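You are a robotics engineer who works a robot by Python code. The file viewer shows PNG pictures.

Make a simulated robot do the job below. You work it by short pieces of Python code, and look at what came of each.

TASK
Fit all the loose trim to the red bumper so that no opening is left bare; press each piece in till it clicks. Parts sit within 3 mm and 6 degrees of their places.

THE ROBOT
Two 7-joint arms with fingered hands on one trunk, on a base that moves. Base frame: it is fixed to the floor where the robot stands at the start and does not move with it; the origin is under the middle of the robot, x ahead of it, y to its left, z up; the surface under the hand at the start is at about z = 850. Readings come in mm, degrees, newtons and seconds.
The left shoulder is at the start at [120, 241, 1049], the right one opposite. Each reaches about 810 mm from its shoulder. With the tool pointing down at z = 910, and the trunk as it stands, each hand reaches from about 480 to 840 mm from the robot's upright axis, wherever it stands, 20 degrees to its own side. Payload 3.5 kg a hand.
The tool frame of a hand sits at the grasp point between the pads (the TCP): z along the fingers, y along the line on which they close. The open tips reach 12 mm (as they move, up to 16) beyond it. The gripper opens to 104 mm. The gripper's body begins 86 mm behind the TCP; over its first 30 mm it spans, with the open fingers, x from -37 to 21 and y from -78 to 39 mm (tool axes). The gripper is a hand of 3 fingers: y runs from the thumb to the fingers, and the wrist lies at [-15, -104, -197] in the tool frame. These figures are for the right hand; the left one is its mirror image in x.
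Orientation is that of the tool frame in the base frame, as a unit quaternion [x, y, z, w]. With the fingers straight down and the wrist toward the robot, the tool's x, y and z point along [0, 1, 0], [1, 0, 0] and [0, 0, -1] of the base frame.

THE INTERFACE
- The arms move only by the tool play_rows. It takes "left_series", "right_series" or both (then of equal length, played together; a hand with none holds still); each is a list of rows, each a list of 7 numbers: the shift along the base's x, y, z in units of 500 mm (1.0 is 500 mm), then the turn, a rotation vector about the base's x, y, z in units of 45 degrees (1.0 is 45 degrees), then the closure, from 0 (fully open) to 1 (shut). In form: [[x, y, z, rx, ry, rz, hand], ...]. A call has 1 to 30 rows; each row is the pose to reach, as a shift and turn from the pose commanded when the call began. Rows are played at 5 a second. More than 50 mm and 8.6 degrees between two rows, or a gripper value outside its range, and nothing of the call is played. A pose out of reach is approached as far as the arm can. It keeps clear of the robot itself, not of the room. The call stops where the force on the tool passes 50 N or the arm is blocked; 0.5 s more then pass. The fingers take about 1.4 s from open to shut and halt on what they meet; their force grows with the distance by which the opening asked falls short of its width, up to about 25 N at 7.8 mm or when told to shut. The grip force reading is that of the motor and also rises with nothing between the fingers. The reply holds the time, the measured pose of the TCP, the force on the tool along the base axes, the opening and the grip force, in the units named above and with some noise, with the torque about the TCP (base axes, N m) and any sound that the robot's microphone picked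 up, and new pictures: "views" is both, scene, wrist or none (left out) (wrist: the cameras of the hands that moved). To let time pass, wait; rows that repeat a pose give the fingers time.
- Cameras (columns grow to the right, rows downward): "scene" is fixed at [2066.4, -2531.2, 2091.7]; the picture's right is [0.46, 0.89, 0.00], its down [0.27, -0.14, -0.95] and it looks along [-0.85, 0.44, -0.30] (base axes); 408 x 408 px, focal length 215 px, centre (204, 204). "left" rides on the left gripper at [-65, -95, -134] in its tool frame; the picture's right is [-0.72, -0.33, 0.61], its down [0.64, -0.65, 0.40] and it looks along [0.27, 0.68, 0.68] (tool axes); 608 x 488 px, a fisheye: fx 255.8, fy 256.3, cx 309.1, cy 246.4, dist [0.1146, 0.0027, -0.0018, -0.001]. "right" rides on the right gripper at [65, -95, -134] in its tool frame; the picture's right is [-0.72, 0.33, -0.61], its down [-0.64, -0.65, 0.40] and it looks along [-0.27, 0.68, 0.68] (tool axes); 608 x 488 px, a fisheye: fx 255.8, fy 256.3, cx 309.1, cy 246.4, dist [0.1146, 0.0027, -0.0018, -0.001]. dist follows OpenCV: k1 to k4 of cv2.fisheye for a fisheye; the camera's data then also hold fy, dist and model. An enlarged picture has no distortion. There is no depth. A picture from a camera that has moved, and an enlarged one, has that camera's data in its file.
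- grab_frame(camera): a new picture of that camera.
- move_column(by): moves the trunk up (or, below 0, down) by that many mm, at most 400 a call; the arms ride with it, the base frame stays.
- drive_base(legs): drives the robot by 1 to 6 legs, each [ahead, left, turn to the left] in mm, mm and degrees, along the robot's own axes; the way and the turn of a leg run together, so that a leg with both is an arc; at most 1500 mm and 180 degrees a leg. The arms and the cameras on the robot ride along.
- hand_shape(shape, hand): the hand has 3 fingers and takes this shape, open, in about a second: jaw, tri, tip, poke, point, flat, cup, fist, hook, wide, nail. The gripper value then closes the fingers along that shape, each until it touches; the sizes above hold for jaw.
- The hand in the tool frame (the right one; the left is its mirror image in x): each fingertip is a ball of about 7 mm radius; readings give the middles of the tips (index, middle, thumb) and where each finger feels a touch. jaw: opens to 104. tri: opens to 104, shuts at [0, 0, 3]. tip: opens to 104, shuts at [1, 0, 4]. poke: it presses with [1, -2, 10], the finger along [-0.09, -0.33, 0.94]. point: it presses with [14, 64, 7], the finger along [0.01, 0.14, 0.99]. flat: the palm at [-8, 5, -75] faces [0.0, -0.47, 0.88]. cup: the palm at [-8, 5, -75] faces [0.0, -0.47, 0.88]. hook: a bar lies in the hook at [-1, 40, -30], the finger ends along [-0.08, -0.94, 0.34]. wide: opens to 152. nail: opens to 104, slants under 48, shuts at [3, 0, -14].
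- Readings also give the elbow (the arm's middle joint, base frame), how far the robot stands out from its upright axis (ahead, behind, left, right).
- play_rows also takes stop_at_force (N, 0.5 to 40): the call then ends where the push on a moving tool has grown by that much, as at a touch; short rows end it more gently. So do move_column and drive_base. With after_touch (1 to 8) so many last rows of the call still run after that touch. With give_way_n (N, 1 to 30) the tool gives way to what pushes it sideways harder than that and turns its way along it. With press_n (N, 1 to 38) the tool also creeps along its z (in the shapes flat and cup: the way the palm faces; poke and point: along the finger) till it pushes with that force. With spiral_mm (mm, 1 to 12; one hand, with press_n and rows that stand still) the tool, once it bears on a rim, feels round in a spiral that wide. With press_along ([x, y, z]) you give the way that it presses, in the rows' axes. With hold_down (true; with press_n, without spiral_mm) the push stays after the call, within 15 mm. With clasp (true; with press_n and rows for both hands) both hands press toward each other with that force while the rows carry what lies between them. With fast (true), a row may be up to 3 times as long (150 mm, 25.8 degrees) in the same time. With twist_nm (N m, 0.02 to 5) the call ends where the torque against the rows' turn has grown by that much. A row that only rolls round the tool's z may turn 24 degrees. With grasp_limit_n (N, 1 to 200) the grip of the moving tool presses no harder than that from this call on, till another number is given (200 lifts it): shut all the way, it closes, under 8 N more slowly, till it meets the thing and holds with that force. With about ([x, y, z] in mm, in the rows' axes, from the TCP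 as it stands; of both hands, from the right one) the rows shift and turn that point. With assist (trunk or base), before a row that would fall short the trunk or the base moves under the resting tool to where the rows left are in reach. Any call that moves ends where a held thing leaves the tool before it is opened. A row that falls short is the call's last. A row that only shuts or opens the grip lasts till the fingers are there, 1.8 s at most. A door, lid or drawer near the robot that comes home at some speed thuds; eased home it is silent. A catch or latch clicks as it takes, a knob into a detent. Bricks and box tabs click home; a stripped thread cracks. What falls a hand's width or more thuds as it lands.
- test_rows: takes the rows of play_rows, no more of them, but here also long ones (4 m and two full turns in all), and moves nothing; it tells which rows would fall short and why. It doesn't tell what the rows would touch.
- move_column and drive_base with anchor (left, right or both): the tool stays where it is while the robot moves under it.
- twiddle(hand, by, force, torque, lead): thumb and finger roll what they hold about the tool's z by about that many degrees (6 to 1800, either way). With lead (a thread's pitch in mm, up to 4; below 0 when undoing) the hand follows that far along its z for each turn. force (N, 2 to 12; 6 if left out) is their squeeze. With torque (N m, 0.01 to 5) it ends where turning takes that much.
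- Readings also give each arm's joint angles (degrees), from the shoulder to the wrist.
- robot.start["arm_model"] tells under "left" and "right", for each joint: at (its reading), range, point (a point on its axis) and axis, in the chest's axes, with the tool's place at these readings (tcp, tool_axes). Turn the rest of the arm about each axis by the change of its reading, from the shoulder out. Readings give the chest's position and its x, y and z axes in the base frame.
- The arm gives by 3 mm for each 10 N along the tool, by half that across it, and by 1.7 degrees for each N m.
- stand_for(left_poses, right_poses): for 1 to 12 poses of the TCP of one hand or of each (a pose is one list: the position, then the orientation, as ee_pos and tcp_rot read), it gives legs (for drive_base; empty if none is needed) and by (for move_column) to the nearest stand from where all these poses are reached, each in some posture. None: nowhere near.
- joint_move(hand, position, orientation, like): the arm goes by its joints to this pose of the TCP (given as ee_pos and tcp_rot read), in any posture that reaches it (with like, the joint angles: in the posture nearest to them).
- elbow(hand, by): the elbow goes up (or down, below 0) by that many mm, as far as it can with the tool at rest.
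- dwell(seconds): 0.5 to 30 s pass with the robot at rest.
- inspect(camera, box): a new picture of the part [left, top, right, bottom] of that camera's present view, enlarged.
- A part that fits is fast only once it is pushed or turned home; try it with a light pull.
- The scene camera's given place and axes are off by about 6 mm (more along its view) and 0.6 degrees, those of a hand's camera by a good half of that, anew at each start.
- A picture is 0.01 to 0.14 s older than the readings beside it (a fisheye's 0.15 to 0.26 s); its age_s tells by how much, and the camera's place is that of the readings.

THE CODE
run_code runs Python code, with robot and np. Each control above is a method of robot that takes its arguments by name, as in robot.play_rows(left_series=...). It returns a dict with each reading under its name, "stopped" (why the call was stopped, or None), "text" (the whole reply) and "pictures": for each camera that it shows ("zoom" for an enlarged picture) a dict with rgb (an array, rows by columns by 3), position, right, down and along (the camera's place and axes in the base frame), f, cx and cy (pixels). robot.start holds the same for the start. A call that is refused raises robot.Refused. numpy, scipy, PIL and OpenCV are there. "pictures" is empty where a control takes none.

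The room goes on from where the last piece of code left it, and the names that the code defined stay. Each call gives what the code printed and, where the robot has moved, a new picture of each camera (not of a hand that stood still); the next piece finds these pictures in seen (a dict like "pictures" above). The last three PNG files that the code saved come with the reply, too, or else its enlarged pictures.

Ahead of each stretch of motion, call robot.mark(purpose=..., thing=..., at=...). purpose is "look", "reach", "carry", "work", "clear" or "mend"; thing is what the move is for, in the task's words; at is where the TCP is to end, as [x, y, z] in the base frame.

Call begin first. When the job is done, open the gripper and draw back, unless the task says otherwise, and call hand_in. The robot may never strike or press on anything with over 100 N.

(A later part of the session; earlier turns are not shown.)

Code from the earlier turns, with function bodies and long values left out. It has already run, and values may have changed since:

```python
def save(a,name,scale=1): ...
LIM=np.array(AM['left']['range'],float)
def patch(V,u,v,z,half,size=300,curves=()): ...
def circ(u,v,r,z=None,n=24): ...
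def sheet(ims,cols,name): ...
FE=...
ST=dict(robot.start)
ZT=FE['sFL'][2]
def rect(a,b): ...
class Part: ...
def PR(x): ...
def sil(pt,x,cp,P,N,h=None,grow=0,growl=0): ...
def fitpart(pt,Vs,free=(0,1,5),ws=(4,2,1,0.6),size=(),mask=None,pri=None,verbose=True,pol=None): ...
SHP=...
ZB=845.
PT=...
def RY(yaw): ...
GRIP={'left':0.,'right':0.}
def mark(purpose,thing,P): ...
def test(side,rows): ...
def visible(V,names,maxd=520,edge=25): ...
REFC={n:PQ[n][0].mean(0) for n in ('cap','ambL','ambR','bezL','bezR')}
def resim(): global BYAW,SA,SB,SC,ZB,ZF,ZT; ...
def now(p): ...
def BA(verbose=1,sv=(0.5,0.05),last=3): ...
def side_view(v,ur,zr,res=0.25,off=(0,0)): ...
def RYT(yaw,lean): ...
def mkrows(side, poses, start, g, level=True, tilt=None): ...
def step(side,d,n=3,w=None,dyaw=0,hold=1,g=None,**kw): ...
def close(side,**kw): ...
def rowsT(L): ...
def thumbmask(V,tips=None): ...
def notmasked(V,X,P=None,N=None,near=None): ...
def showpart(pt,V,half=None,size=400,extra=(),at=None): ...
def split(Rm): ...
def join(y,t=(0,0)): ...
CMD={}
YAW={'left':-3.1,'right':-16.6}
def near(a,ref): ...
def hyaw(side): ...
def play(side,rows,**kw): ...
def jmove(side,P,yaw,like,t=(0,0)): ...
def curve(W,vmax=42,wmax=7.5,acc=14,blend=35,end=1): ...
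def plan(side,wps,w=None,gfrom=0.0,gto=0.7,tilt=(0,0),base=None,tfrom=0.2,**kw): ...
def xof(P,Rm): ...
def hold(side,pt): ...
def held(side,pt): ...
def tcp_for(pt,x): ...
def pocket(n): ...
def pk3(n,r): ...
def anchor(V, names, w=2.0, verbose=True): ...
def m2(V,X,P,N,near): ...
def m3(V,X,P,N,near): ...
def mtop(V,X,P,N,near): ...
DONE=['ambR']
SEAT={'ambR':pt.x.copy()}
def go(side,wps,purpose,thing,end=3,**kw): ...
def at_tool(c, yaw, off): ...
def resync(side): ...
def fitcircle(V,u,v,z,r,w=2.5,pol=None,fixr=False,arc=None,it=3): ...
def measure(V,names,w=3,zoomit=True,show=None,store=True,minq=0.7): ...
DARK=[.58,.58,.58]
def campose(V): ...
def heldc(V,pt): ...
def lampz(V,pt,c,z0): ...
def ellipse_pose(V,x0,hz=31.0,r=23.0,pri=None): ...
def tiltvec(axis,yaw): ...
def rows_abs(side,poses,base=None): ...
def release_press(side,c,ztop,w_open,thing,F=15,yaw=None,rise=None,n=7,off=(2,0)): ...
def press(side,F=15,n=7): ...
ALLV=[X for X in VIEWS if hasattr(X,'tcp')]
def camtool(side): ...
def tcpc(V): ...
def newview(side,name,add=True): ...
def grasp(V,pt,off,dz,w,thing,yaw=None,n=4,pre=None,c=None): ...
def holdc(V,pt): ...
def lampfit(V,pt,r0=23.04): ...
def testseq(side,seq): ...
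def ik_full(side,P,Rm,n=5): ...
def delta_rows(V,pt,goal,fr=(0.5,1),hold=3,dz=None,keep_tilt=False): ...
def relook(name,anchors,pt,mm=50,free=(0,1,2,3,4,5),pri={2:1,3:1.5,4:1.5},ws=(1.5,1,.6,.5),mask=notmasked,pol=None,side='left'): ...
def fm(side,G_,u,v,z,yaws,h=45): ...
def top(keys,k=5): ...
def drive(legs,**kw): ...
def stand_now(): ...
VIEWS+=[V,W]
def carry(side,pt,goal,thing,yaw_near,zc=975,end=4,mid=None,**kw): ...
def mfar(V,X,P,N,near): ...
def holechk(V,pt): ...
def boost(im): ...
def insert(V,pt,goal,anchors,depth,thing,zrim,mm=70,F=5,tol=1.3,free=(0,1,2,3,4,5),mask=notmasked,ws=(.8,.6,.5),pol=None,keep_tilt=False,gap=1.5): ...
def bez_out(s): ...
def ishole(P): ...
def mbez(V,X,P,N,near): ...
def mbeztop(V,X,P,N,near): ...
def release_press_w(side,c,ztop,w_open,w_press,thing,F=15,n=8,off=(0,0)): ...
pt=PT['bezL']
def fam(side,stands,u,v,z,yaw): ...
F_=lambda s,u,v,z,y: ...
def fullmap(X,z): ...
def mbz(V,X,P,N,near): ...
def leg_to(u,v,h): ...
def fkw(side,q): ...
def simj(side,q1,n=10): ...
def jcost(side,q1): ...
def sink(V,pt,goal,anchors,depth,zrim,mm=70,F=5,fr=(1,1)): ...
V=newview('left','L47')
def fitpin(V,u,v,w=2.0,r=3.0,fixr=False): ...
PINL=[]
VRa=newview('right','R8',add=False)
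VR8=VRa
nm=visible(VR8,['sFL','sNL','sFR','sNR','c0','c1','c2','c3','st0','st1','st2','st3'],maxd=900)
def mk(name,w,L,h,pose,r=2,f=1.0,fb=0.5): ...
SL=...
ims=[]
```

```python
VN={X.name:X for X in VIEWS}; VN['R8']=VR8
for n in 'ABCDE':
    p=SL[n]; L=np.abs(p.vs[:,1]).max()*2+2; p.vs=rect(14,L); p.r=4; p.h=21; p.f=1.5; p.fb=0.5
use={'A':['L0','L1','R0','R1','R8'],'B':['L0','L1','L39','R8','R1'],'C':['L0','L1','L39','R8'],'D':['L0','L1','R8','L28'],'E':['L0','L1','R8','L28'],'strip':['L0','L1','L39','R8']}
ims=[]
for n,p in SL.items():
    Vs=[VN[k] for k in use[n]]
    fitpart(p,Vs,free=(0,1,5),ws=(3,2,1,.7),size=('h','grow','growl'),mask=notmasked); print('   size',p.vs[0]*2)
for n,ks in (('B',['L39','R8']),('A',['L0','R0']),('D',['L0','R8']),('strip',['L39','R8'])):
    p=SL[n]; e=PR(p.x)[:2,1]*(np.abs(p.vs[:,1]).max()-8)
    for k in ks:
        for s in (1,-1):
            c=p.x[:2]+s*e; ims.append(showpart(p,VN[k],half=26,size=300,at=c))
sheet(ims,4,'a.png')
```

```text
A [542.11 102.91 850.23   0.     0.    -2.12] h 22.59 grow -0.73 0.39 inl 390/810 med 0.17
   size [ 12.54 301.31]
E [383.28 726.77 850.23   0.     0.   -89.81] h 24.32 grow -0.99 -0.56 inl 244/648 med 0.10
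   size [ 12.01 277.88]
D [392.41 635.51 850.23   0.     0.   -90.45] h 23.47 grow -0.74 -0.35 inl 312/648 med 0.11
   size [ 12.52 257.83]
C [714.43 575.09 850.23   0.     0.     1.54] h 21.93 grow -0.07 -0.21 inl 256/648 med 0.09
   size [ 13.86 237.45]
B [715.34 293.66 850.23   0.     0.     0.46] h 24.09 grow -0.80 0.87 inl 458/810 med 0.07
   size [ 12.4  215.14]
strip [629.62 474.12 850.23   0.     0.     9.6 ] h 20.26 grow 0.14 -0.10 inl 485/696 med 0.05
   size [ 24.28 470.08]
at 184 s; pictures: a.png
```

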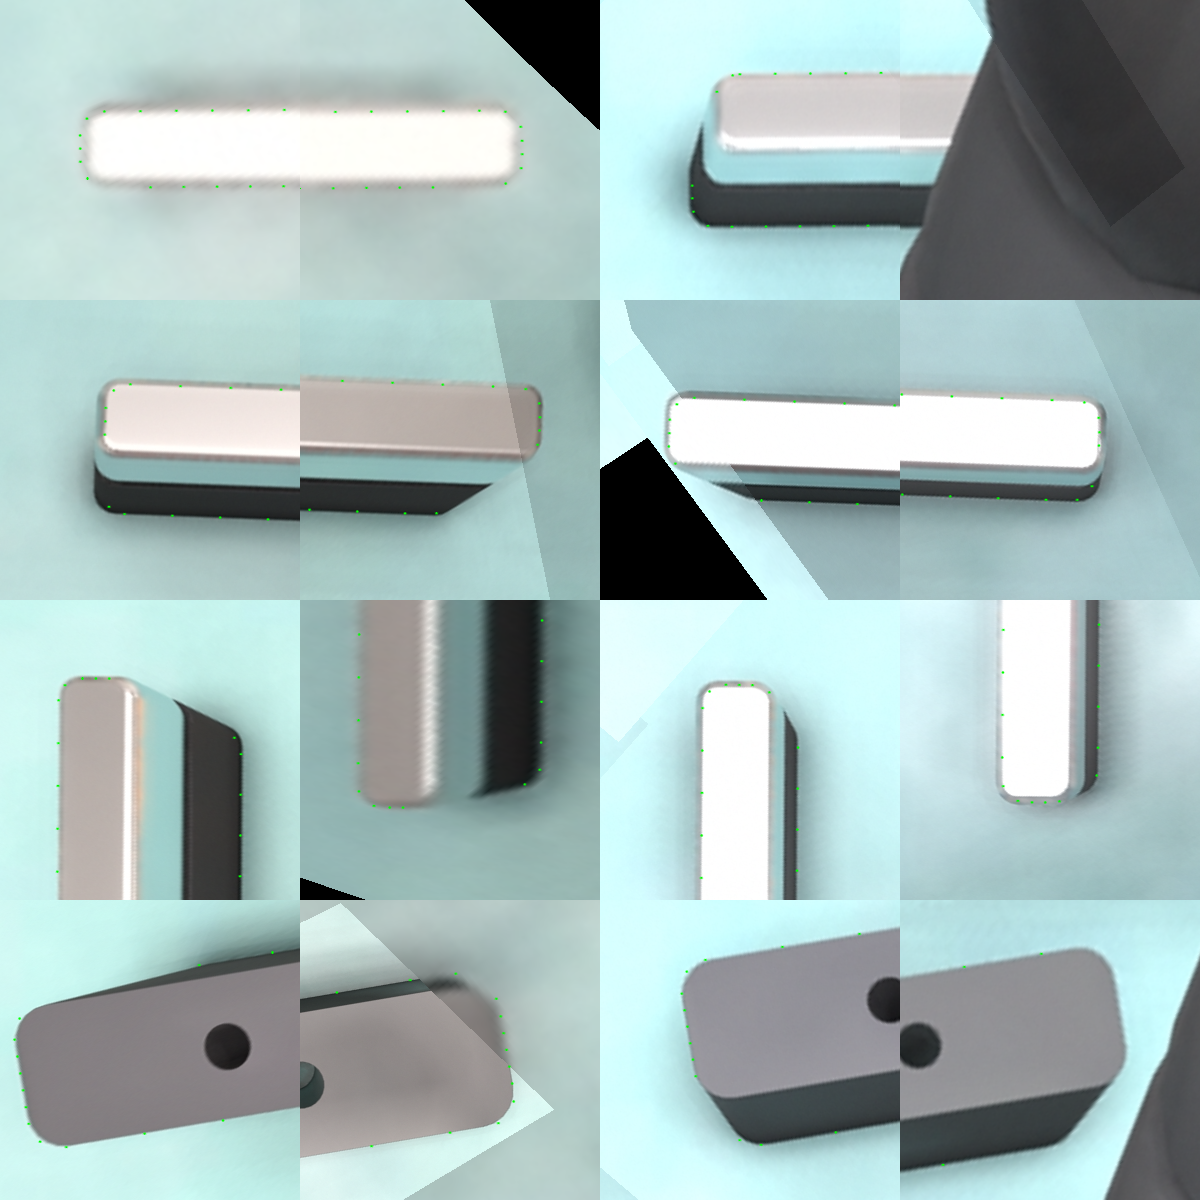

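```python
for n,L in zip('AEDCB',(302.8,280.9,259.0,237.2,215.3)):
    SL[n].vs=rect(13.9,L); SL[n].h=22.0
S_=stand_now()[None]; print(S_, LIM)
for nm,(u,v,z,ys) in {'cap':(640.6,177.2,872,[-28,62,-118]),'capP':(378.4,381.2,934,[0,90]),'A':(542,103,872,[-2]),'AP':(427,197,940,[0]),'se1':(325,-306,872,[-60,-30,0,30]),'se2':(279,-260,872,[-60,-30,0,30]),'sFL':(432,405,935,[0,30,60,90]),'sNL':(324,363,935,[0,30,60,90]),'sFR':(434,-11,935,[-30,0,30,60]),'sNR':(326,31,935,[-30,0,30,60])}.items():
    for y in ys:
        m,q=fam('right',S_,u,v,z,y); print(nm,y,m.round(),q[0].round())
print(ST['right_joint angles'])
m,q,E=ik_full('right',[640.6,177.2,900],RY(-28),n=10)
for i in np.where(m>3)[0]: print(i,round(m[i]),q[i].round(),E[i].round(),np.round(jcost('right',q[i])))
```

```text
[[-77.97 367.8    7.3  150.31]] [[ -66.  170.]
 [ -23.  147.]
 [-147.  147.]
 [   2.  144.]
 [-164.  164.]
 [-115.  115.]
 [-172.  172.]]
cap -28 [19.] [ 67.  19. -50.  53.  18. -74.  61.]
cap 62 [-17.] [ 82.   8.  66.  12. -25. -72. -83.]
cap -118 [-66.] [  84.  -10.   68.   12.  -99. -102.  123.]
capP 0 [26.] [ 106.   18. -113.  118.   52.  -82.  115.]
capP 90 [41.] [ 83.  36. -84. 103.  90. -55. -20.]
A -2 [42.] [ 78.  57. -88.  93.  46. -54.  61.]
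AP 0 [18.] [ 50.  50. -47. 126.  34. -93.  62.]
se1 -60 [45.] [ 43. 102. -75.  89.  54. -38.  88.]
se1 -30 [43.] [ 61. 104. -93.  83.  86. -19.  28.]
se1 0 [31.] [-31.  65.  44.  66.  95. -55. -41.]
se1 30 [3.] [ 37.  56.  63.  34.  30. -98. -94.]
se2 -60 [37.] [ 56. 110. -89. 107.  41. -43. 100.]
se2 -30 [34.] [ 44. 113. -87. 101.  42. -12.  78.]
se2 0 [33.] [  92.  114. -113.   87.  121.  -29.  -41.]
se2 30 [29.] [-37.  62.  50.  68. 106. -71. -72.]
sFL 0 [35.] [ 106.   14. -112.  103.   55.  -76.  107.]
sFL 30 [38.] [ 90.  27. -94. 106.  48. -67.  66.]
sFL 60 [44.] [ 93.  31. -97. 100.  70. -47.  24.]
sFL 90 [50.] [ 94.  27. -97.  86. 106. -48. -32.]
sNL 0 [14.] [  94.   22. -102.  130.   46.  -98.  116.]
sNL 30 [11.] [ 62.  32. -70. 133.  32. -94.  62.]
sNL 60 [15.] [ 64.  40. -68. 129.  52. -72.  29.]
sNL 90 [26.] [ 81.  42. -84. 118.  83. -55. -10.]
sFR -30 [25.] [ 22.  69. -16. 119.  37. -86.  69.]
sFR 0 [28.] [  4.  71.   3. 116.  53. -66.  34.]
sFR 30 [40.] [  6.  82.  -5. 104.  87. -50. -10.]
sFR 60 [47.] [ 48.  80. -45.  89. 112. -62. -55.]
sNR -30 [-1.] [  -5.   56.    9.  145.   28. -103.   68.]
sNR 0 [3.] [-22.  55.  29. 141.  45. -80.  35.]
sNR 30 [12.] [-24.  56.  36. 132.  70. -71.  -4.]
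sNR 60 [25.] [-27.  69.  34. 119.  96. -67. -40.]
[126.1, -11.3, -47.4, 48.4, 51.6, -115.0, 47.7]
3 3 [ 106.  -20.  137.   56. -143.  -25.   26.] [ 295.  259. 1222.] [ 900.   56. 1087.]
12 4 [ 66. -19.  40.  56. -54. -65.  17.] [ 266.  252. 1069.] [900.  24. 686.]
13 8 [ 63. -15.  30.  56. -47. -68.  21.] [ 265.  236. 1057.] [900.  20. 668.]
14 12 [ 61. -11.  21.  56. -39. -72.  25.] [ 266.  219. 1048.] [900.  18. 655.]
15 16 [ 60.  -7.  12.  56. -32. -75.  29.] [ 267.  201. 1041.] [900.  15. 644.]
16 21 [ 60.  -2.   3.  56. -24. -77.  33.] [ 269.  182. 1039.] [900.  14. 635.]
17 25 [ 60.   2.  -6.  56. -16. -79.  38.] [ 272.  163. 1039.] [900.  12. 629.]
18 30 [ 60.   7. -15.  56.  -9. -80.  43.] [ 276.  145. 1043.] [900.  11. 623.]
19 34 [ 62.  11. -24.  56.  -1. -80.  48.] [ 279.  127. 1049.] [900.  10. 620.]
20 35 [ 64.  15. -34.  56.   7. -80.  52.] [ 283.  111. 1059.] [900.  10. 617.]
21 36 [ 67.  18. -43.  56.  15. -79.  57.] [ 288.   97. 1072.] [900.   9. 616.]
22 38 [ 71.  21. -53.  56.  23. -77.  62.] [ 292.   86. 1086.] [900.   8. 615.]
23 40 [ 75.  24. -64.  56.  30. -75.  67.] [ 297.   77. 1103.] [900.   7. 616.]
24 43 [ 79.  25. -75.  56.  38. -72.  71.] [ 301.   71. 1121.] [900.   6. 618.]
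25 46 [ 84.  26. -86.  56.  45. -69.  75.] [ 305.   69. 1139.] [900.   6. 619.]
26 49 [ 89.  26. -97.  56.  53. -65.  78.] [ 309.   70. 1158.] [900.   5. 621.]
27 39 [  94.   25. -108.   56.   60.  -61.   81.] [ 312.   74. 1177.] [900.   5. 623.]
28 28 [  99.   23. -119.   56.   68.  -57.   84.] [ 314.   81. 1194.] [900.   6. 624.]
29 18 [ 103.   21. -129.   56.   75.  -52.   85.] [ 316.   91. 1211.] [900.   6. 626.]
30 8 [ 106.   17. -139.   56.   83.  -48.   87.] [ 317.  104. 1225.] [900.   6. 628.]
75 3 [ 106.  -20.  137.   56.   37.   25. -154.] [ 295.  259. 1222.] [ 900.  103. 1450.]
84 4 [  66.  -19.   40.   56.  126.   65. -163.] [ 266.  252. 1069.] [ 900.  102. 1255.]
85 8 [  63.  -15.   30.   56.  133.   68. -159.] [ 265.  236. 1057.] [ 900.  100. 1224.]
86 12 [  61.  -11.   21.   56.  141.   72. -155.] [ 266.  219. 1048.] [ 900.   98. 1195.]
87 16 [  60.   -7.   12.   56.  148.   75. -151.] [ 267.  201. 1041.] [ 900.   97. 1167.]
88 8 [  60.   -2.    3.   56.  156.   77. -147.] [ 269.  182. 1039.] [ 900.   95. 1141.]
94 7 [  71.   21.  -53.   56. -157.   77. -118.] [ 292.   86. 1086.] [ 900.  153. 1128.]
95 14 [  75.   24.  -64.   56. -150.   75. -113.] [ 297.   77. 1103.] [ 900.  151. 1126.]
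96 22 [  79.   25.  -75.   56. -142.   72. -109.] [ 301.   71. 1121.] [ 900.  150. 1125.]
97 29 [  84.   26.  -86.   56. -135.   69. -105.] [ 305.   69. 1139.] [ 900.  149. 1124.]
98 37 [  89.   26.  -97.   56. -127.   65. -102.] [ 309.   70. 1158.] [ 900.  147. 1121.]
99 39 [  94.   25. -108.   56. -120.   61.  -99.] [ 312.   74. 1177.] [ 900.  146. 1117.]
100 28 [  99.   23. -119.   56. -112.   57.  -96.] [ 314.   81. 1194.] [ 900.  145. 1111.]
101 18 [ 103.   21. -129.   56. -105.   52.  -95.] [ 316.   91. 1211.] [ 900.  144. 1101.]
102 8 [ 106.   17. -139.   56.  -97.   48.  -93.] [ 317.  104. 1225.] [ 900.  143. 1088.]
at 184 s; pictures: none, as the robot has not moved
```

```python
V=VN['L47']; pc=PT['cap']; V.zoom((640,177,860),35); x0=pc.x.copy(); print(x0, pc.vs[0]*2, pc.h)
fitpart(pc,[V],free=(0,1,5),ws=(2,1,.6),mask=mfar); save(showpart(pc,V),'a.png'); pc.x=x0
go('left',[(353,470,1010,0),(370,690,1100,-5)],'clear','fog lamp bezel',end=1,w=40)
```

```text
[640.52 177.31 850.23   0.     0.   -27.87] [31.63 37.59] 20.77756815914817
cap [639.61 178.01 850.23   0.     0.   -27.85] h 20.78 grow 0.00 0.00 inl 39/78 med 0.00
t 186.9 left tcp [ 370.13  691.69 1096.8 ] yaw -4.42 tilt [0.35 0.1 ] F [-0.14 -0.48  0.  ] M [-0.01  0.03 -0.01] w 40.7 gf 0.0 q [ 78.  60. -47. 121.  70. -90.  40.]
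    left joints allow a turn about the tool's z of: [190.0, -150.0]
    err [ 0.13  1.69 -3.2 ]
at 187 s; pictures: scene, left, a.png
```

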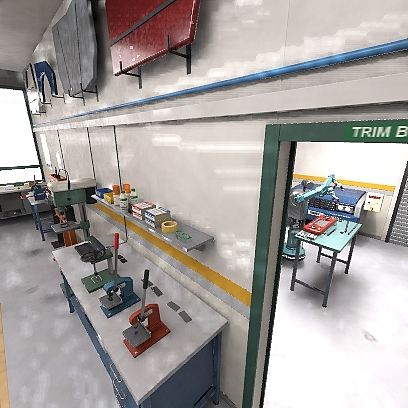

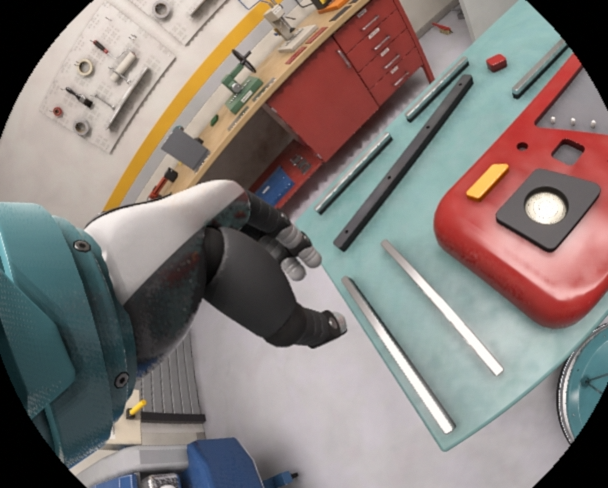

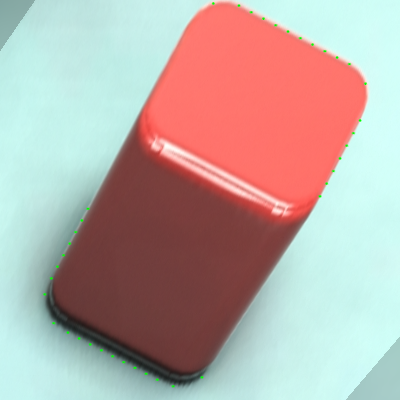

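```python
resync('right'); YAW['right']=hyaw('right'); print(CMD['right'][0],split(CMD['right'][1]),GRIP)
c=at_tool(pc.x,-27.9,(-2,0)); wps=[(c[0]-10,c[1]+10,1000,-25),(c[0],c[1],900,-27.9)]
rows=plan('right',wps,w=52,end=4); print(len(rows),test('right',rows))
```

```text
[ 423.77  465.22 1357.3 ] (np.float64(7.227385210511634), array([0.1 , 0.06])) {'left': np.float64(0.6153846153846154), 'right': 0.0}
21 every row is in reach
at 187 s; pictures: scene
```

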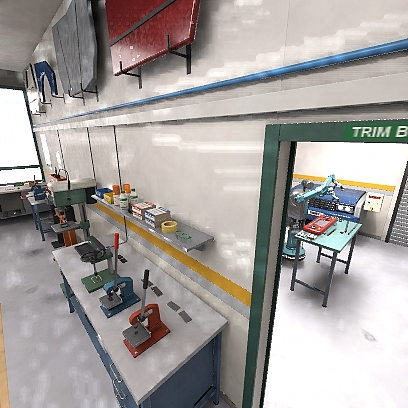

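```python
go('right',wps,'reach','tow-eye cap',end=4,w=52)
V=newview('right','R9'); nm=visible(V,['sFL','sNL','sFR','sNR','c0','c1','c2','c3','st0','st1','st2','st3'],maxd=600); print(nm); anchor(V,nm); print(V.pos())
V.zoom((640,177,860),35); x0=pc.x.copy(); fitpart(pc,[V],free=(0,1,5),ws=(2,1,.6),mask=notmasked); save(showpart(pc,V),'a.png')
m=V.full['rgb'].copy(); m[V.mask>0]//=2; save(m,'b.png')
```

```text
t 191.2 right tcp [644.32 178.05 900.  ] yaw -27.88 tilt [-0.04  0.11] F [0.37 0.2  0.  ] M [ 0.02 -0.02  0.  ] w 52.1 gf 0.0 q [ 87.  26. -91.  55.  49. -67.  76.]
    right_mean force: [-0.18, 0.15, 0.19] | right joints allow a turn about the tool's z of: [30.0, -70.0]
    err [ 2.86 -1.03  0.  ]
['st3']
anchor ['st3'] dv [ 0.48  0.04  0.33 -0.    0.01 -0.  ] max res 0.1
[ 592.33  278.72 1033.51]
cap [640.3  177.65 850.23   0.     0.   -27.68] h 20.78 grow 0.00 0.00 inl 38/78 med 0.10
at 191 s; pictures: scene, right, a.png, b.png
```

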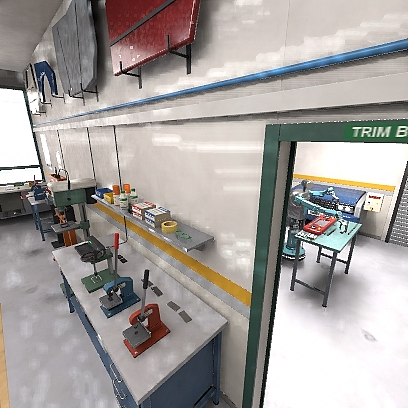

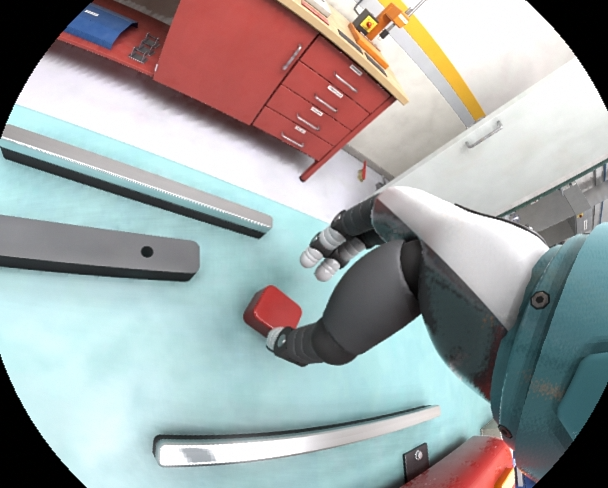

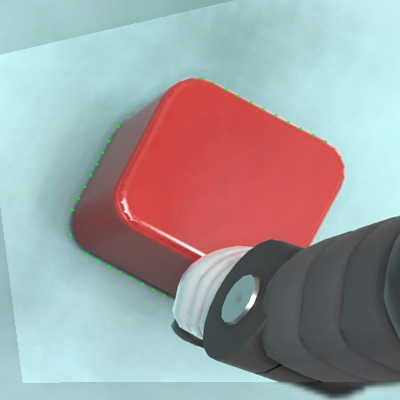

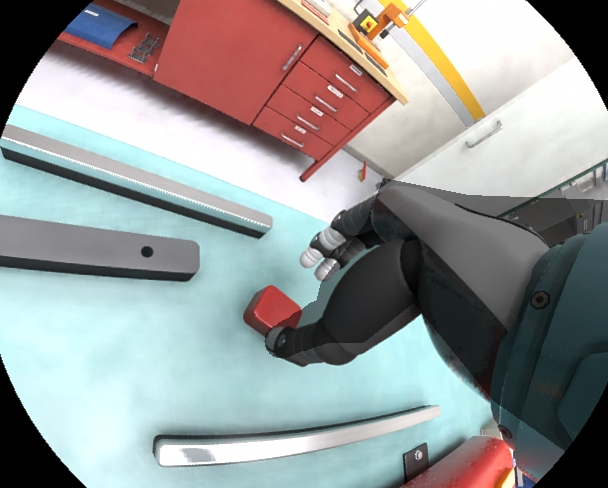

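```python
_tm=thumbmask
def thumbmask(V,tips=None):
    m=_tm(V,tips)
    if V.cam=='right':
        V.mask=np.roll(m,(2,4),(0,1)); V.mask[:2]=0; V.mask[:,:4]=0
    return V.mask
VR9=V; pA=SL['A']; ims=[]
e=PR(pA.x)[:2,1]*(151-8)
for k in (1,.5,0,-.5,-1):
    c=pA.x[:2]+k*e; V.zoom((*c,862),30); ims.append(showpart(pA,V,half=26,size=400,at=c))
V.zoom((716,195,862),30); ims.append(showpart(SL['B'],V,half=26,size=400,at=(716,195)))
sheet(ims,3,'a.png')
print(camtool('right')[0],tcpc(V)[0],V.tcp[0])
pt=pc
r=grasp(V,pt,(-2,0),-1.5,24.5,'tow-eye cap',yaw=-27.8)
V=newview('right','R10',add=False); anchor(V,['st3']); V.zoom((640,177,860),35); fitpart(pt,[V],free=(0,1,5),ws=(2,1,.6),mask=notmasked); holdc(V,pt); save(showpart(pt,V),'b.png')
```

```text
[  65.43  -93.23 -134.49] [643.63 177.16 898.93] [644.32 178.05 900.  ]
   move [ -2.4    2.26 -29.43]
t 195.0 right tcp [638.09 178.86 872.5 ] yaw -27.88 tilt [-0.11 -0.04] F [ 0.5   0.27 -0.6 ] M [-0.01  0.   -0.01] w 29.4 gf 14.9 q [ 85.  25. -93.  54.  48. -64.  78.]
    right_mean force: [-0.02, -0.17, 0.18] | right_touch: [[5.4, 15.9, 3.9], [-11.2, 15.8, 3.2], [0.1, -15.9, 2.1]] | right joints allow a turn about the tool's z of: [30.0, -70.0]
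    err [-0.96 -2.47  1.93]
   tips [[6.2, 19.5, 4.4], [-11.4, 20.4, 3.3], [0.4, -21.4, 1.7]]
anchor ['st3'] dv [ 0.07  0.48  0.08 -0.01  0.   -0.  ] max res 0.1
cap [638.55 178.09 850.23   0.     0.   -27.13] h 20.78 grow 0.00 0.00 inl 39/78 med 0.07
in hand [-0.97  0.91 22.02] yaw 0.75
at 195 s; pictures: scene, right, a.png, b.png
```

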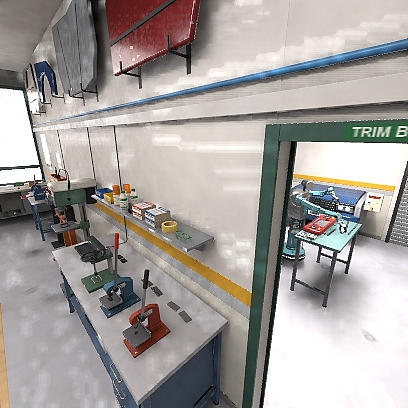

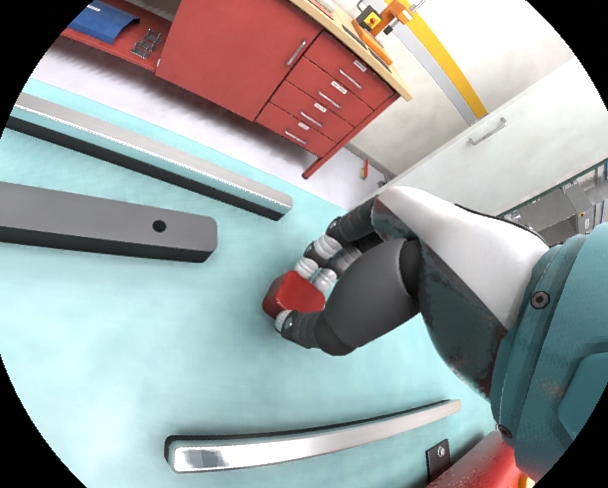

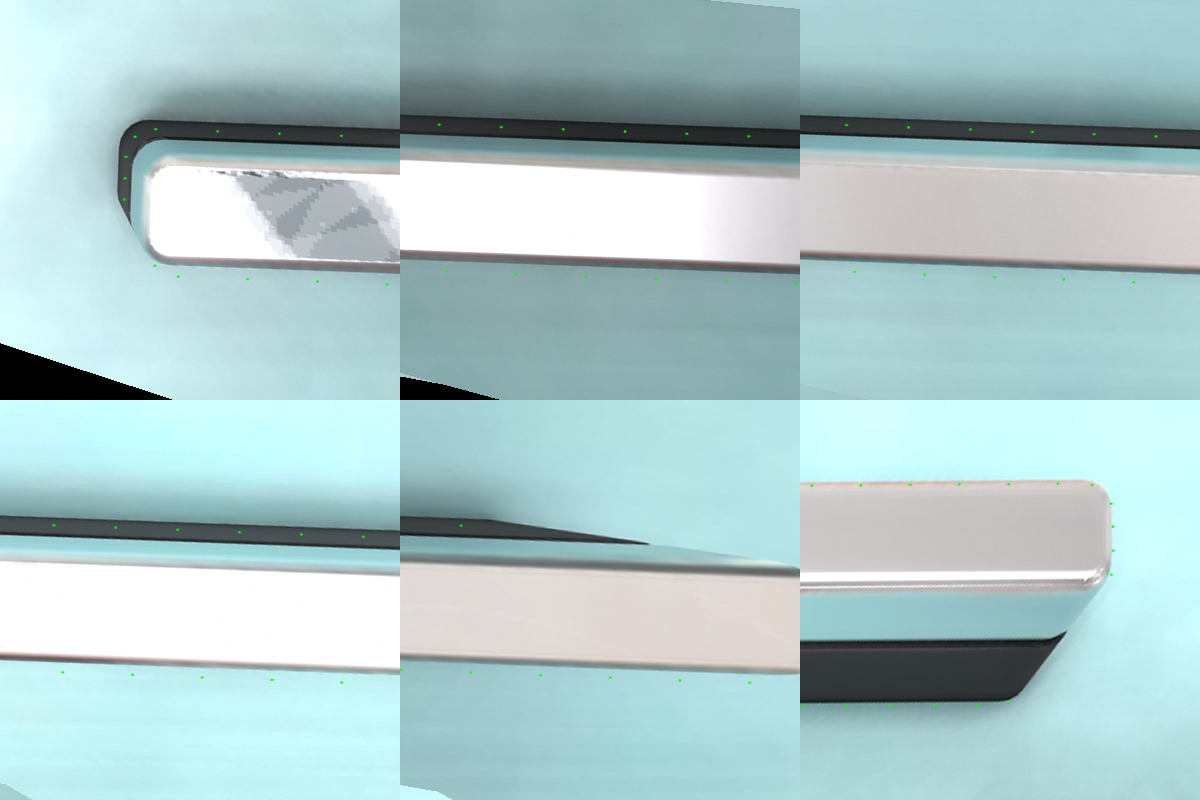

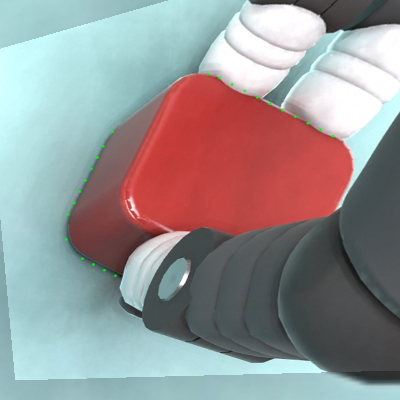

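```python
mark('reach','tow-eye cap',(639,178.5,869))
r=play('right',rowsT([(0,0,0,0,35),(0.3,0,-2,0,35),(0.5,0,-3.8,0,35),(0.5,0,-3.8,0,33)]+[(0.5,0,-3.8,0,24.5)]*4)); print(ST['right_fingertips'])
V=newview('right','R11',add=False); anchor(V,['st3']); V.zoom((640,177,860),35); fitpart(pt,[V],free=(0,1,5),ws=(2,1,.6),mask=notmasked); holdc(V,pt); save(showpart(pt,V),'b.png')
print(now(REFC['cap']), SHP['cap'])
```

```text
t 198.1 right tcp [639.2  180.82 867.6 ] yaw -27.88 tilt [-0.04  0.11] F [ 0.81 -0.45 -0.1 ] M [-0.01  0.01  0.01] w 27.8 gf 10.7 q [ 84.  24. -93.  53.  48. -64.  78.]
    right_mean force: [0.0, 0.11, 0.15] | right_touch: [[6.1, 16.6, 3.3], [-11.1, 16.9, 5.1], [-0.7, -14.9, 2.9]] | right joints allow a turn about the tool's z of: [30.0, -70.0]
    err [-0.35 -0.51  0.83]
[[6.6, 21.5, 4.3], [-10.4, 22.1, 4.1], [0.2, -20.2, 3.0]]
anchor ['st3'] dv [ 1.06 -0.75  0.5   0.01  0.02  0.01] max res 0.2
cap [639.07 177.08 850.23   0.     0.   -27.57] h 20.78 grow 0.00 0.00 inl 39/78 med 0.05
in hand [-3.06  1.99 17.33] yaw 0.28
[378.34 381.29] [[ 16.65  19.65]
 [ 16.65 -19.65]
 [-16.65 -19.65]
 [-16.65  19.65]]
at 198 s; pictures: scene, right, b.png
```

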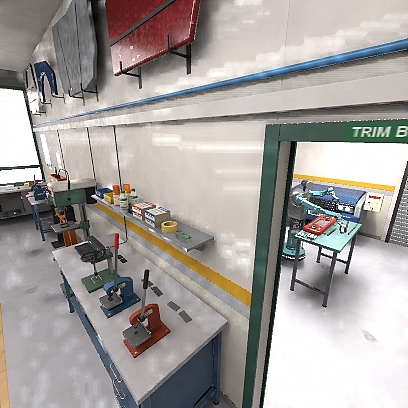

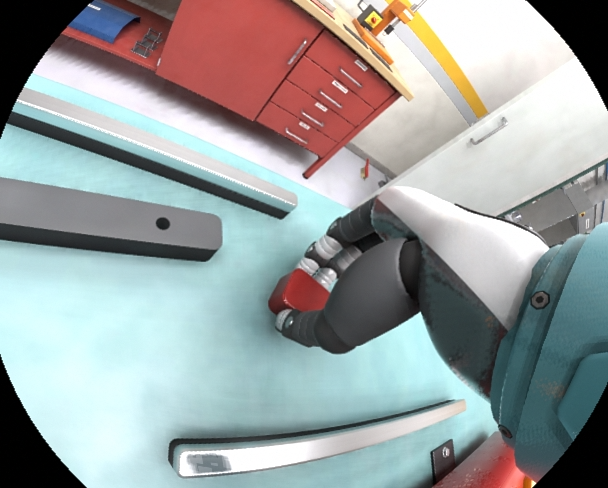

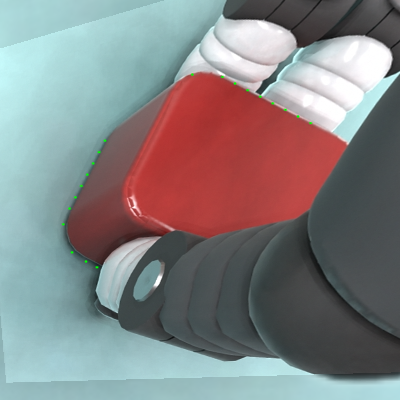

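```python
goal=[378.34,381.29,ZT+9,0,0,BYAW]
carry('right',pt,goal,'tow-eye cap',0,zc=985)
V=newview('right','R12'); nm=visible(V,['sFL','sNL','sFR','sNR','c0','c1','c2','c3','st0','st1','st2','st3'],maxd=450); print(nm); anchor(V,nm)
print(heldc(V,pt)); V.zoom((378,381,940),35); fitpart(pt,[V],free=(0,1,5),ws=(1.5,1,.6),mask=notmasked); save(showpart(pt,V,size=600,extra=[pk3('cap',6)]),'b.png')
```

```text
to [376.39 384.39 948.38] -0.058295294451792164 [-0.12  0.11]
t 202.0 right tcp [377.1  384.28 945.8 ] yaw -0.18 tilt [-0.23  0.12] F [-0.42 -0.71  0.5 ] M [-0.   -0.01  0.03] w 27.7 gf 9.8 q [ 92.  21. -96. 118.  46. -95. 105.]
    right_mean force: [0.25, 0.17, -0.13] | right_touch: [[5.5, 15.4, 4.0], [-10.9, 17.0, 4.4], [-0.1, -15.2, 4.0]] | right joints allow a turn about the tool's z of: [80.0, -250.0]
    err [ 0.71 -0.11 -2.58]
['sFL', 'sNL', 'c0', 'st0', 'st1', 'st2']
anchor ['sFL', 'sNL', 'c0', 'st0', 'st1', 'st2'] dv [ 1.47  0.22  0.36 -0.05 -0.21  0.11] max res 2.4
[379.81 379.87 929.77  -0.     0.14   0.15]
cap [379.46 379.48 929.77  -0.     0.14   0.41] h 20.78 grow 0.00 0.00 inl 29/78 med 0.09
at 202 s; pictures: scene, right, b.png
```

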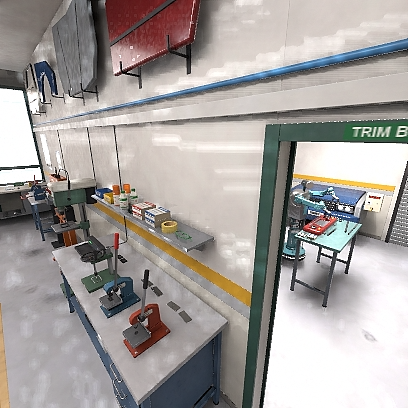

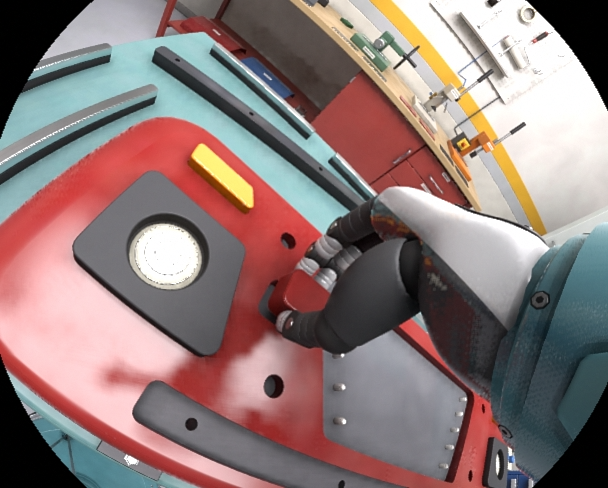

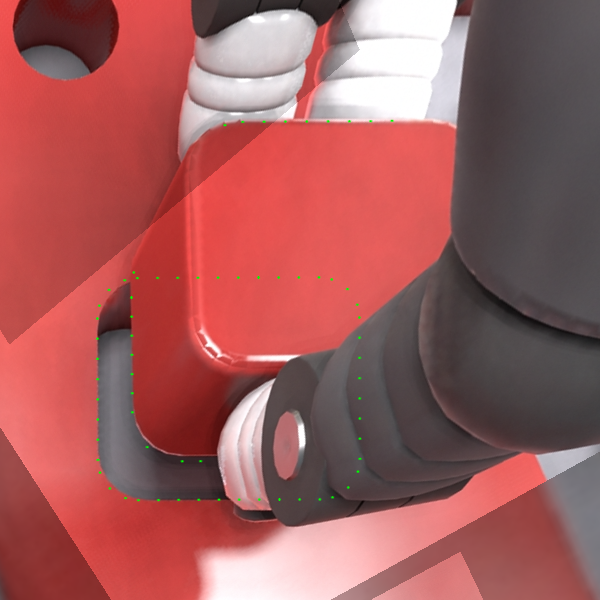

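```python
VIEWS.append(VR8) if VR8 not in VIEWS else None
measure(V,['sFL','sNL','c0','c1','st0','st1','st2','sNR','c2'],w=2.5,show='a.png')
old=(ZT,dict((k,list(v)) for k,v in FE.items()))
BA(last=6)
print({k:np.round(np.array(FE[k][:3])-old[1][k][:3],2).tolist() for k in FE if np.abs(np.array(FE[k][:3])-old[1][k][:3]).max()>0.15})
print(camtool('right')[0])
```

```text
R12 sFL [432.22 405.53   7.88   0.     1.  ] d [-0.03  0.01]
R12 sNL [324.36 363.11   7.94   0.     1.  ] d [-0.05  0.04]
R12 c0 [280.26 396.9    3.85   0.     1.  ] d [ 0.   -0.01]
R12 c1 [280.82 263.8    3.87   0.     1.  ] d [ 0.06 -0.12]
R12 st0 [595.7  671.07   3.85   0.     1.  ] d [-0.58 -0.33]
R12 st1 [618.53 540.26   3.87   0.     1.  ] d [0.07 0.01]
R12 st2 [641.61 408.01   3.87   0.     1.  ] d [ 0.82 -0.1 ]
R12 sNR [326.01  28.79   7.9    0.     1.  ] d [ 0.34 -2.14]
cal [-0.8   4.9  -3.03  0.13  0.14 -0.09] [ 1.34 -0.11  1.79 -0.08 -0.36 -0.28] sd [1.   0.67 1.11 1.02 0.73 1.12]
  L40 [-0.49 -0.    0.05  0.   -0.02  0.  ] n 1 rms 0.01 []
  L44 [-0.45  0.14 -0.4   0.01 -0.02 -0.04] n 2 rms 0.03 []
  L47 [-0.14 -0.6   0.23  0.04  0.01  0.  ] n 4 rms 0.04 []
  R9 [-0.06 -0.02 -0.04  0.   -0.    0.  ] n 1 rms 0.00 []
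  R12 [ 0.68  0.08 -0.05 -0.02 -0.17  0.11] n 8 rms 0.09 []
  R8 [-0.33 -0.35 -0.35  0.01  0.03  0.01] n 8 rms 0.10 []
scale 0.9929 ZT 921.68 ZB 849.84 yaw 0.21
{'sFL': [-0.1, 0.06, -0.38], 'sNL': [-0.16, 0.1, -0.39], 'sFR': [-0.2, 0.03, -0.39], 'sNR': [-0.2, 0.05, -0.37], 'c0': [-0.11, 0.11, -0.39], 'c1': [-0.14, 0.13, -0.41], 'c2': [-0.2, 0.1, -0.39], 'c3': [-0.21, 0.07, -0.39], 'lL': [-0.09, 0.13, -0.4], 'lR': [-0.22, 0.04, -0.4], 'hB1': [-0.2, -0.01, -0.32], 'hB2': [-0.36, 0.09, -0.33], 'st3': [-0.11, 0.02, -0.31], 'lens1': [-0.31, 0.01, -0.36], 'lens2': [-0.26, 0.03, -0.36], 'se0': [-0.25, 0.15, -0.37], 'se1': [-0.25, 0.19, -0.37], 'se2': [-0.24, 0.16, -0.37], 'se3': [-0.24, 0.2, -0.37], 'st0': [-0.01, 0.09, -0.32], 'st1': [-0.04, 0.04, -0.31], 'st2': [-0.06, 0.03, -0.3]}
[  64.55  -92.69 -134.56]
at 202 s; pictures: a.png
```

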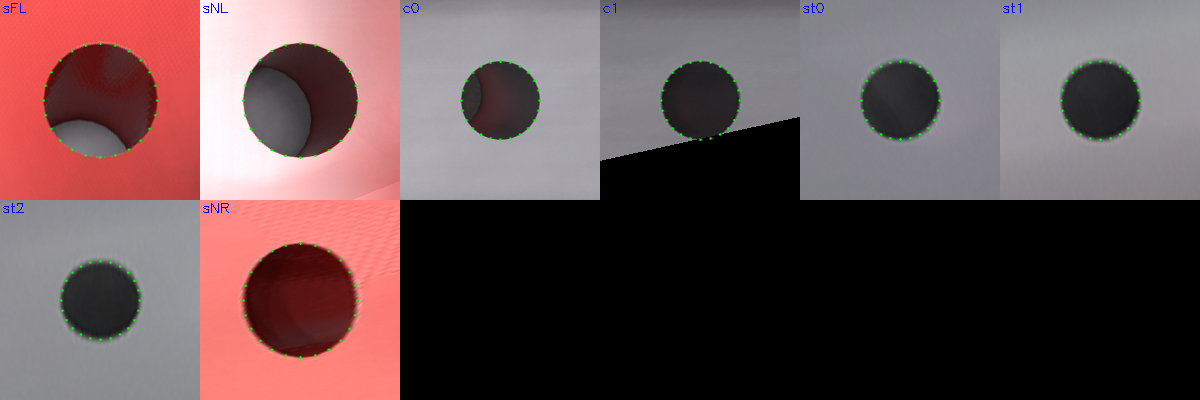

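```python
for p in SL.values(): p.x[2]=ZB; p.x[:2]+=[-0.12,0.08]
print(heldc(V,pt)); fitpart(pt,[V],free=(0,1,5),ws=(1,.6,.5),mask=notmasked)
goal=[*now(REFC['cap']),ZT+9,0,0,BYAW]; print(goal)
V,r=insert(V,pt,goal,['sFL','sNL','c0','c1','st1'],5.5,'tow-eye cap',ZT,mm=35,free=None,gap=2.0,tol=1.0)
save(showpart(pt,V,size=600,extra=[pk3('cap',6)]),'b.png'); print(pt.x)
```

```text
[379.7  379.91 929.34   0.1    0.18   0.12]
cap [379.34 379.52 929.34   0.1    0.18   0.33] h 20.78 grow 0.00 0.00 inl 29/78 med 0.10
[np.float64(378.21279890940997), np.float64(381.36483194634343), 930.6796288234362, 0, 0, np.float64(0.20906450956123043)]
in hand [-4.16  1.9  17.53] yaw 0.47
   delta [-1.17  1.88 -5.67] [-0.1  -0.18 -0.12]
t 203.4 right tcp [376.94 385.48 941.7 ] yaw -0.09 tilt [-0.32  0.05] F [-0.23 -0.77 -0.5 ] M [0.   0.   0.02] w 27.9 gf 11.9 q [ 92.  21. -97. 118.  46. -95. 105.]
    right_mean force: [0.06, 0.02, -0.23] | right_touch: [[6.3, 16.6, 3.6], [-10.9, 17.2, 3.6], [-1.3, -15.3, 2.6]] | right joints allow a turn about the tool's z of: [80.0, -250.0]
    err [ 1.72 -0.79 -1.02]
anchor ['sFL', 'sNL', 'c0', 'c1', 'st1'] dv [-0.73  0.3  -0.66 -0.01  0.04  0.09] max res 0.9
pred [378.39 381.56 923.89  -0.08   0.     0.32]
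   off [-0.17 -0.19 -0.21  0.08 -0.   -0.11]
in hand [-4.12  1.85 17.57] yaw 0.46
   delta [-0.16 -0.19 -0.  ] [-0.   -0.   -0.11]
t 205.2 right tcp [375.72 385.95 937.7 ] yaw -0.18 tilt [-0.16  0.02] F [ 0.11 -0.34  2.3 ] M [ 0.05 -0.01  0.  ] w 28.9 gf 13.4 q [ 91.  21. -97. 118.  45. -95. 105.]
    right_mean force: [0.39, -1.26, 4.28] | right_touch: [[6.8, 17.0, 3.9], [-11.4, 17.1, 3.3], [-0.3, -15.1, 3.3]] | right joints allow a turn about the tool's z of: [80.0, -250.0] | stopped in row 6 (right hand): the force on the tool changed by as much as was asked; the commanded pose now lies on the row's line, as far along as the tool got
    err [ 0.67 -0.14  2.7 ]
anchor ['sFL', 'sNL', 'c0', 'c1', 'st1'] dv [-0.01  0.49 -0.57 -0.03  0.04  0.06] max res 0.6
pred [378.1  381.69 919.84  -0.05  -0.1    0.31]
[378.1  381.69 919.84  -0.05  -0.1    0.31]
at 205 s; pictures: scene, right, b.png
```

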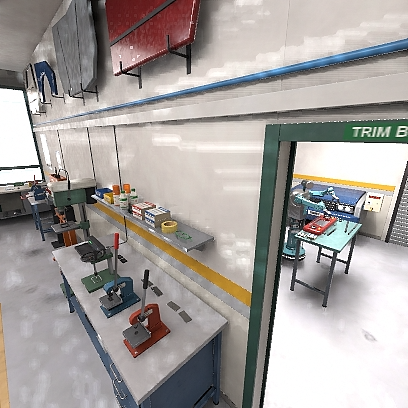

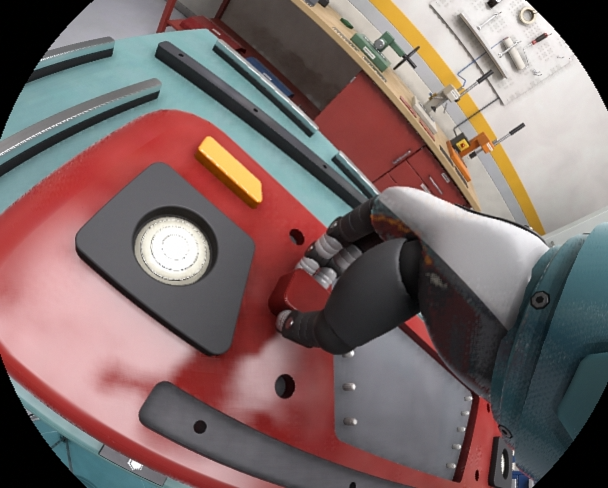

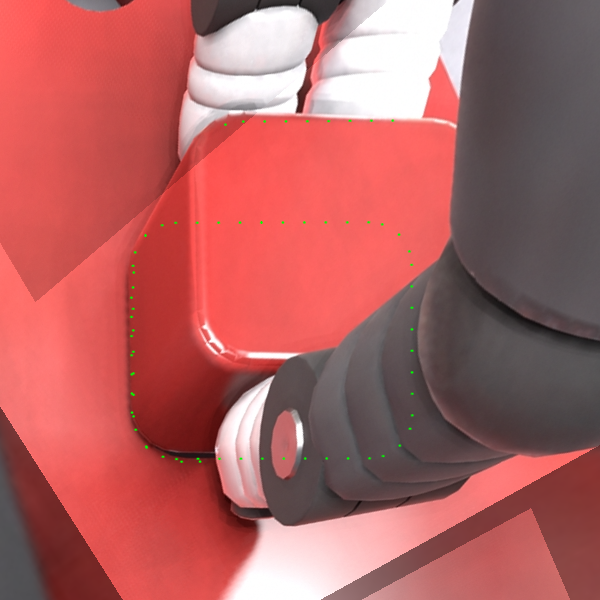

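```python
V.zoom((378,398,922),14); V.zoom((364,394,922),12); V.zoom((392,398,922),12)
a=patch(V,378,392,ZT,24,800,[pk3('cap',6)]); save(boost(a),'a.png')
VL=newview('left','L48',add=False); nm=visible(VL,['sFL','sNL','c0','st0','st1','st2'],maxd=600); anchor(VL,nm); print(VL.pos()); VL.zoom((378,385,928),25)
P_,N_=pt.out(); X,_=sil(pt,pt.x,VL.pos(),P_,N_)
save(boost(patch(VL,378,378,ZT,36,800,[pk3('cap',6),X])),'b.png')
```

```text
anchor ['sFL', 'st0', 'st1', 'st2'] dv [-0.09  0.48 -1.35 -0.01 -0.   -0.01] max res 0.6
[ 266.59  637.24 1232.58]
at 205 s; pictures: a.png, b.png
```

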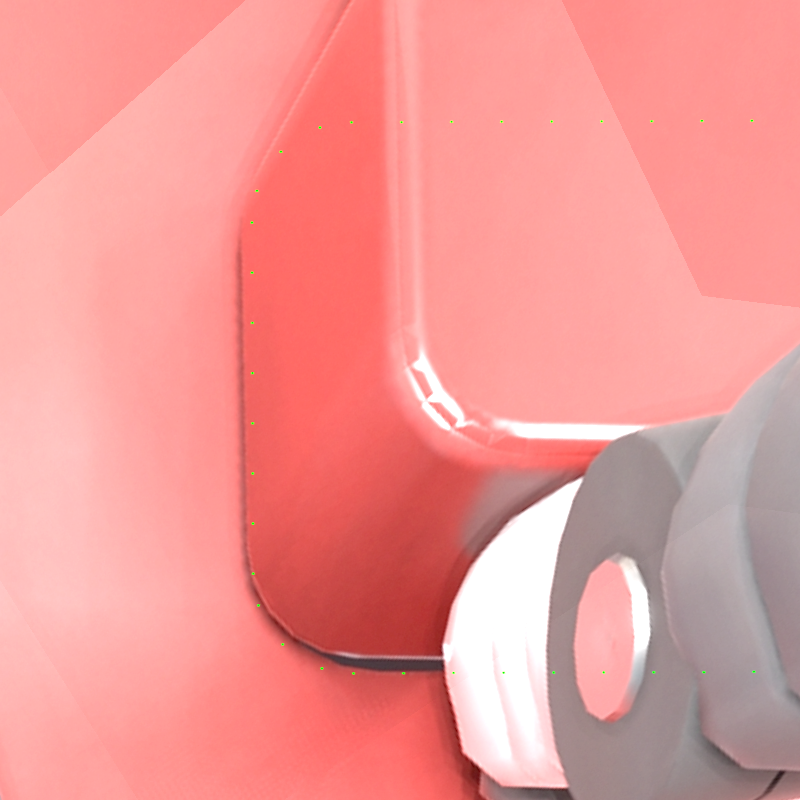

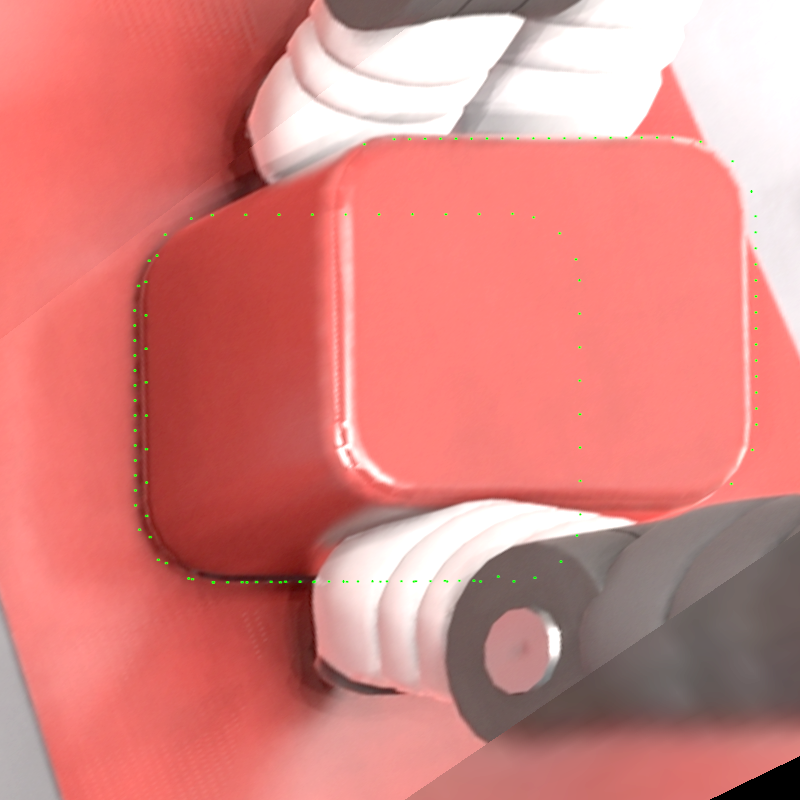

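```python
VL.own=False
def mall(V,X,P,N,near): return notmasked(V,X) if getattr(V,'own',True) else np.ones(len(X),bool)
xx=pt.x.copy(); pt.x[2]=ZT
fitpart(pt,[V,VL],free=(0,1,2,3,4,5),ws=(1.2,.8,.5),mask=mall,pri={2:1,3:3,4:3})
sheet([showpart(pt,V,size=600),showpart(pt,VL,size=600)],2,'a.png')
```

```text
cap [377.72 383.05 920.58   2.63   1.02   0.28] h 20.78 grow 0.00 0.00 inl 82/156 med 0.05
at 205 s; pictures: a.png
```

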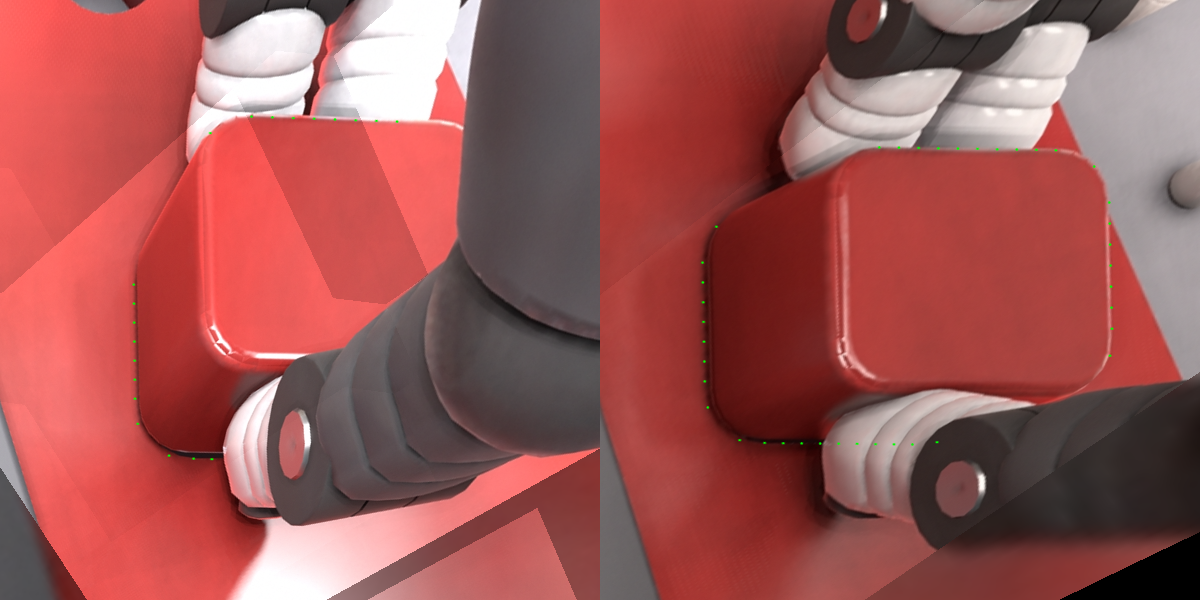

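```python
mark('carry','tow-eye cap',(376,384,934)); holdc(V,pt)
g=np.array(goal,float); g[2]=pt.x[2]+1.6; g[3]=0.5; g[4]=0.3
rows=delta_rows(V,pt,g,fr=(0.6,1,1),dz=[1.8,3.6,5.4],hold=3)
r=play('right',rows,stop_at_force=6)
V=relook('R13',['sFL','sNL','c0','c1','st1'],pt,35,free=None,side='right'); V.zoom((378,398,922),14); V.zoom((364,394,922),12)
save(showpart(pt,V,size=700,extra=[pk3('cap',6)]),'b.png')
```

```text
in hand [-2.77  1.53 16.85] yaw 0.44
   delta [ 0.29 -1.05  1.46] [-2.13 -0.72 -0.07]
t 207.1 right tcp [375.33 384.29 934.1 ] yaw -0.18 tilt [-2.32 -0.72] F [1.55 1.   2.  ] M [-0.01  0.01  0.  ] w 29.2 gf 15.0 q [ 91.  19. -98. 117.  44. -97. 105.]
    right_mean force: [1.43, 1.56, 1.85] | right_touch: [[6.3, 17.4, 4.8], [-10.7, 17.0, 3.0], [0.9, -16.5, 3.5]] | right joints allow a turn about the tool's z of: [80.0, -250.0]
    err [-0.68 -0.6   0.34]
anchor ['sFL', 'sNL', 'c0', 'c1', 'st1'] dv [ 0.31  0.32 -0.43 -0.02  0.07  0.05] max res 0.8
pred [377.3  380.91 917.27   0.67   0.4    0.25]
at 207 s; pictures: scene, right, b.png
```

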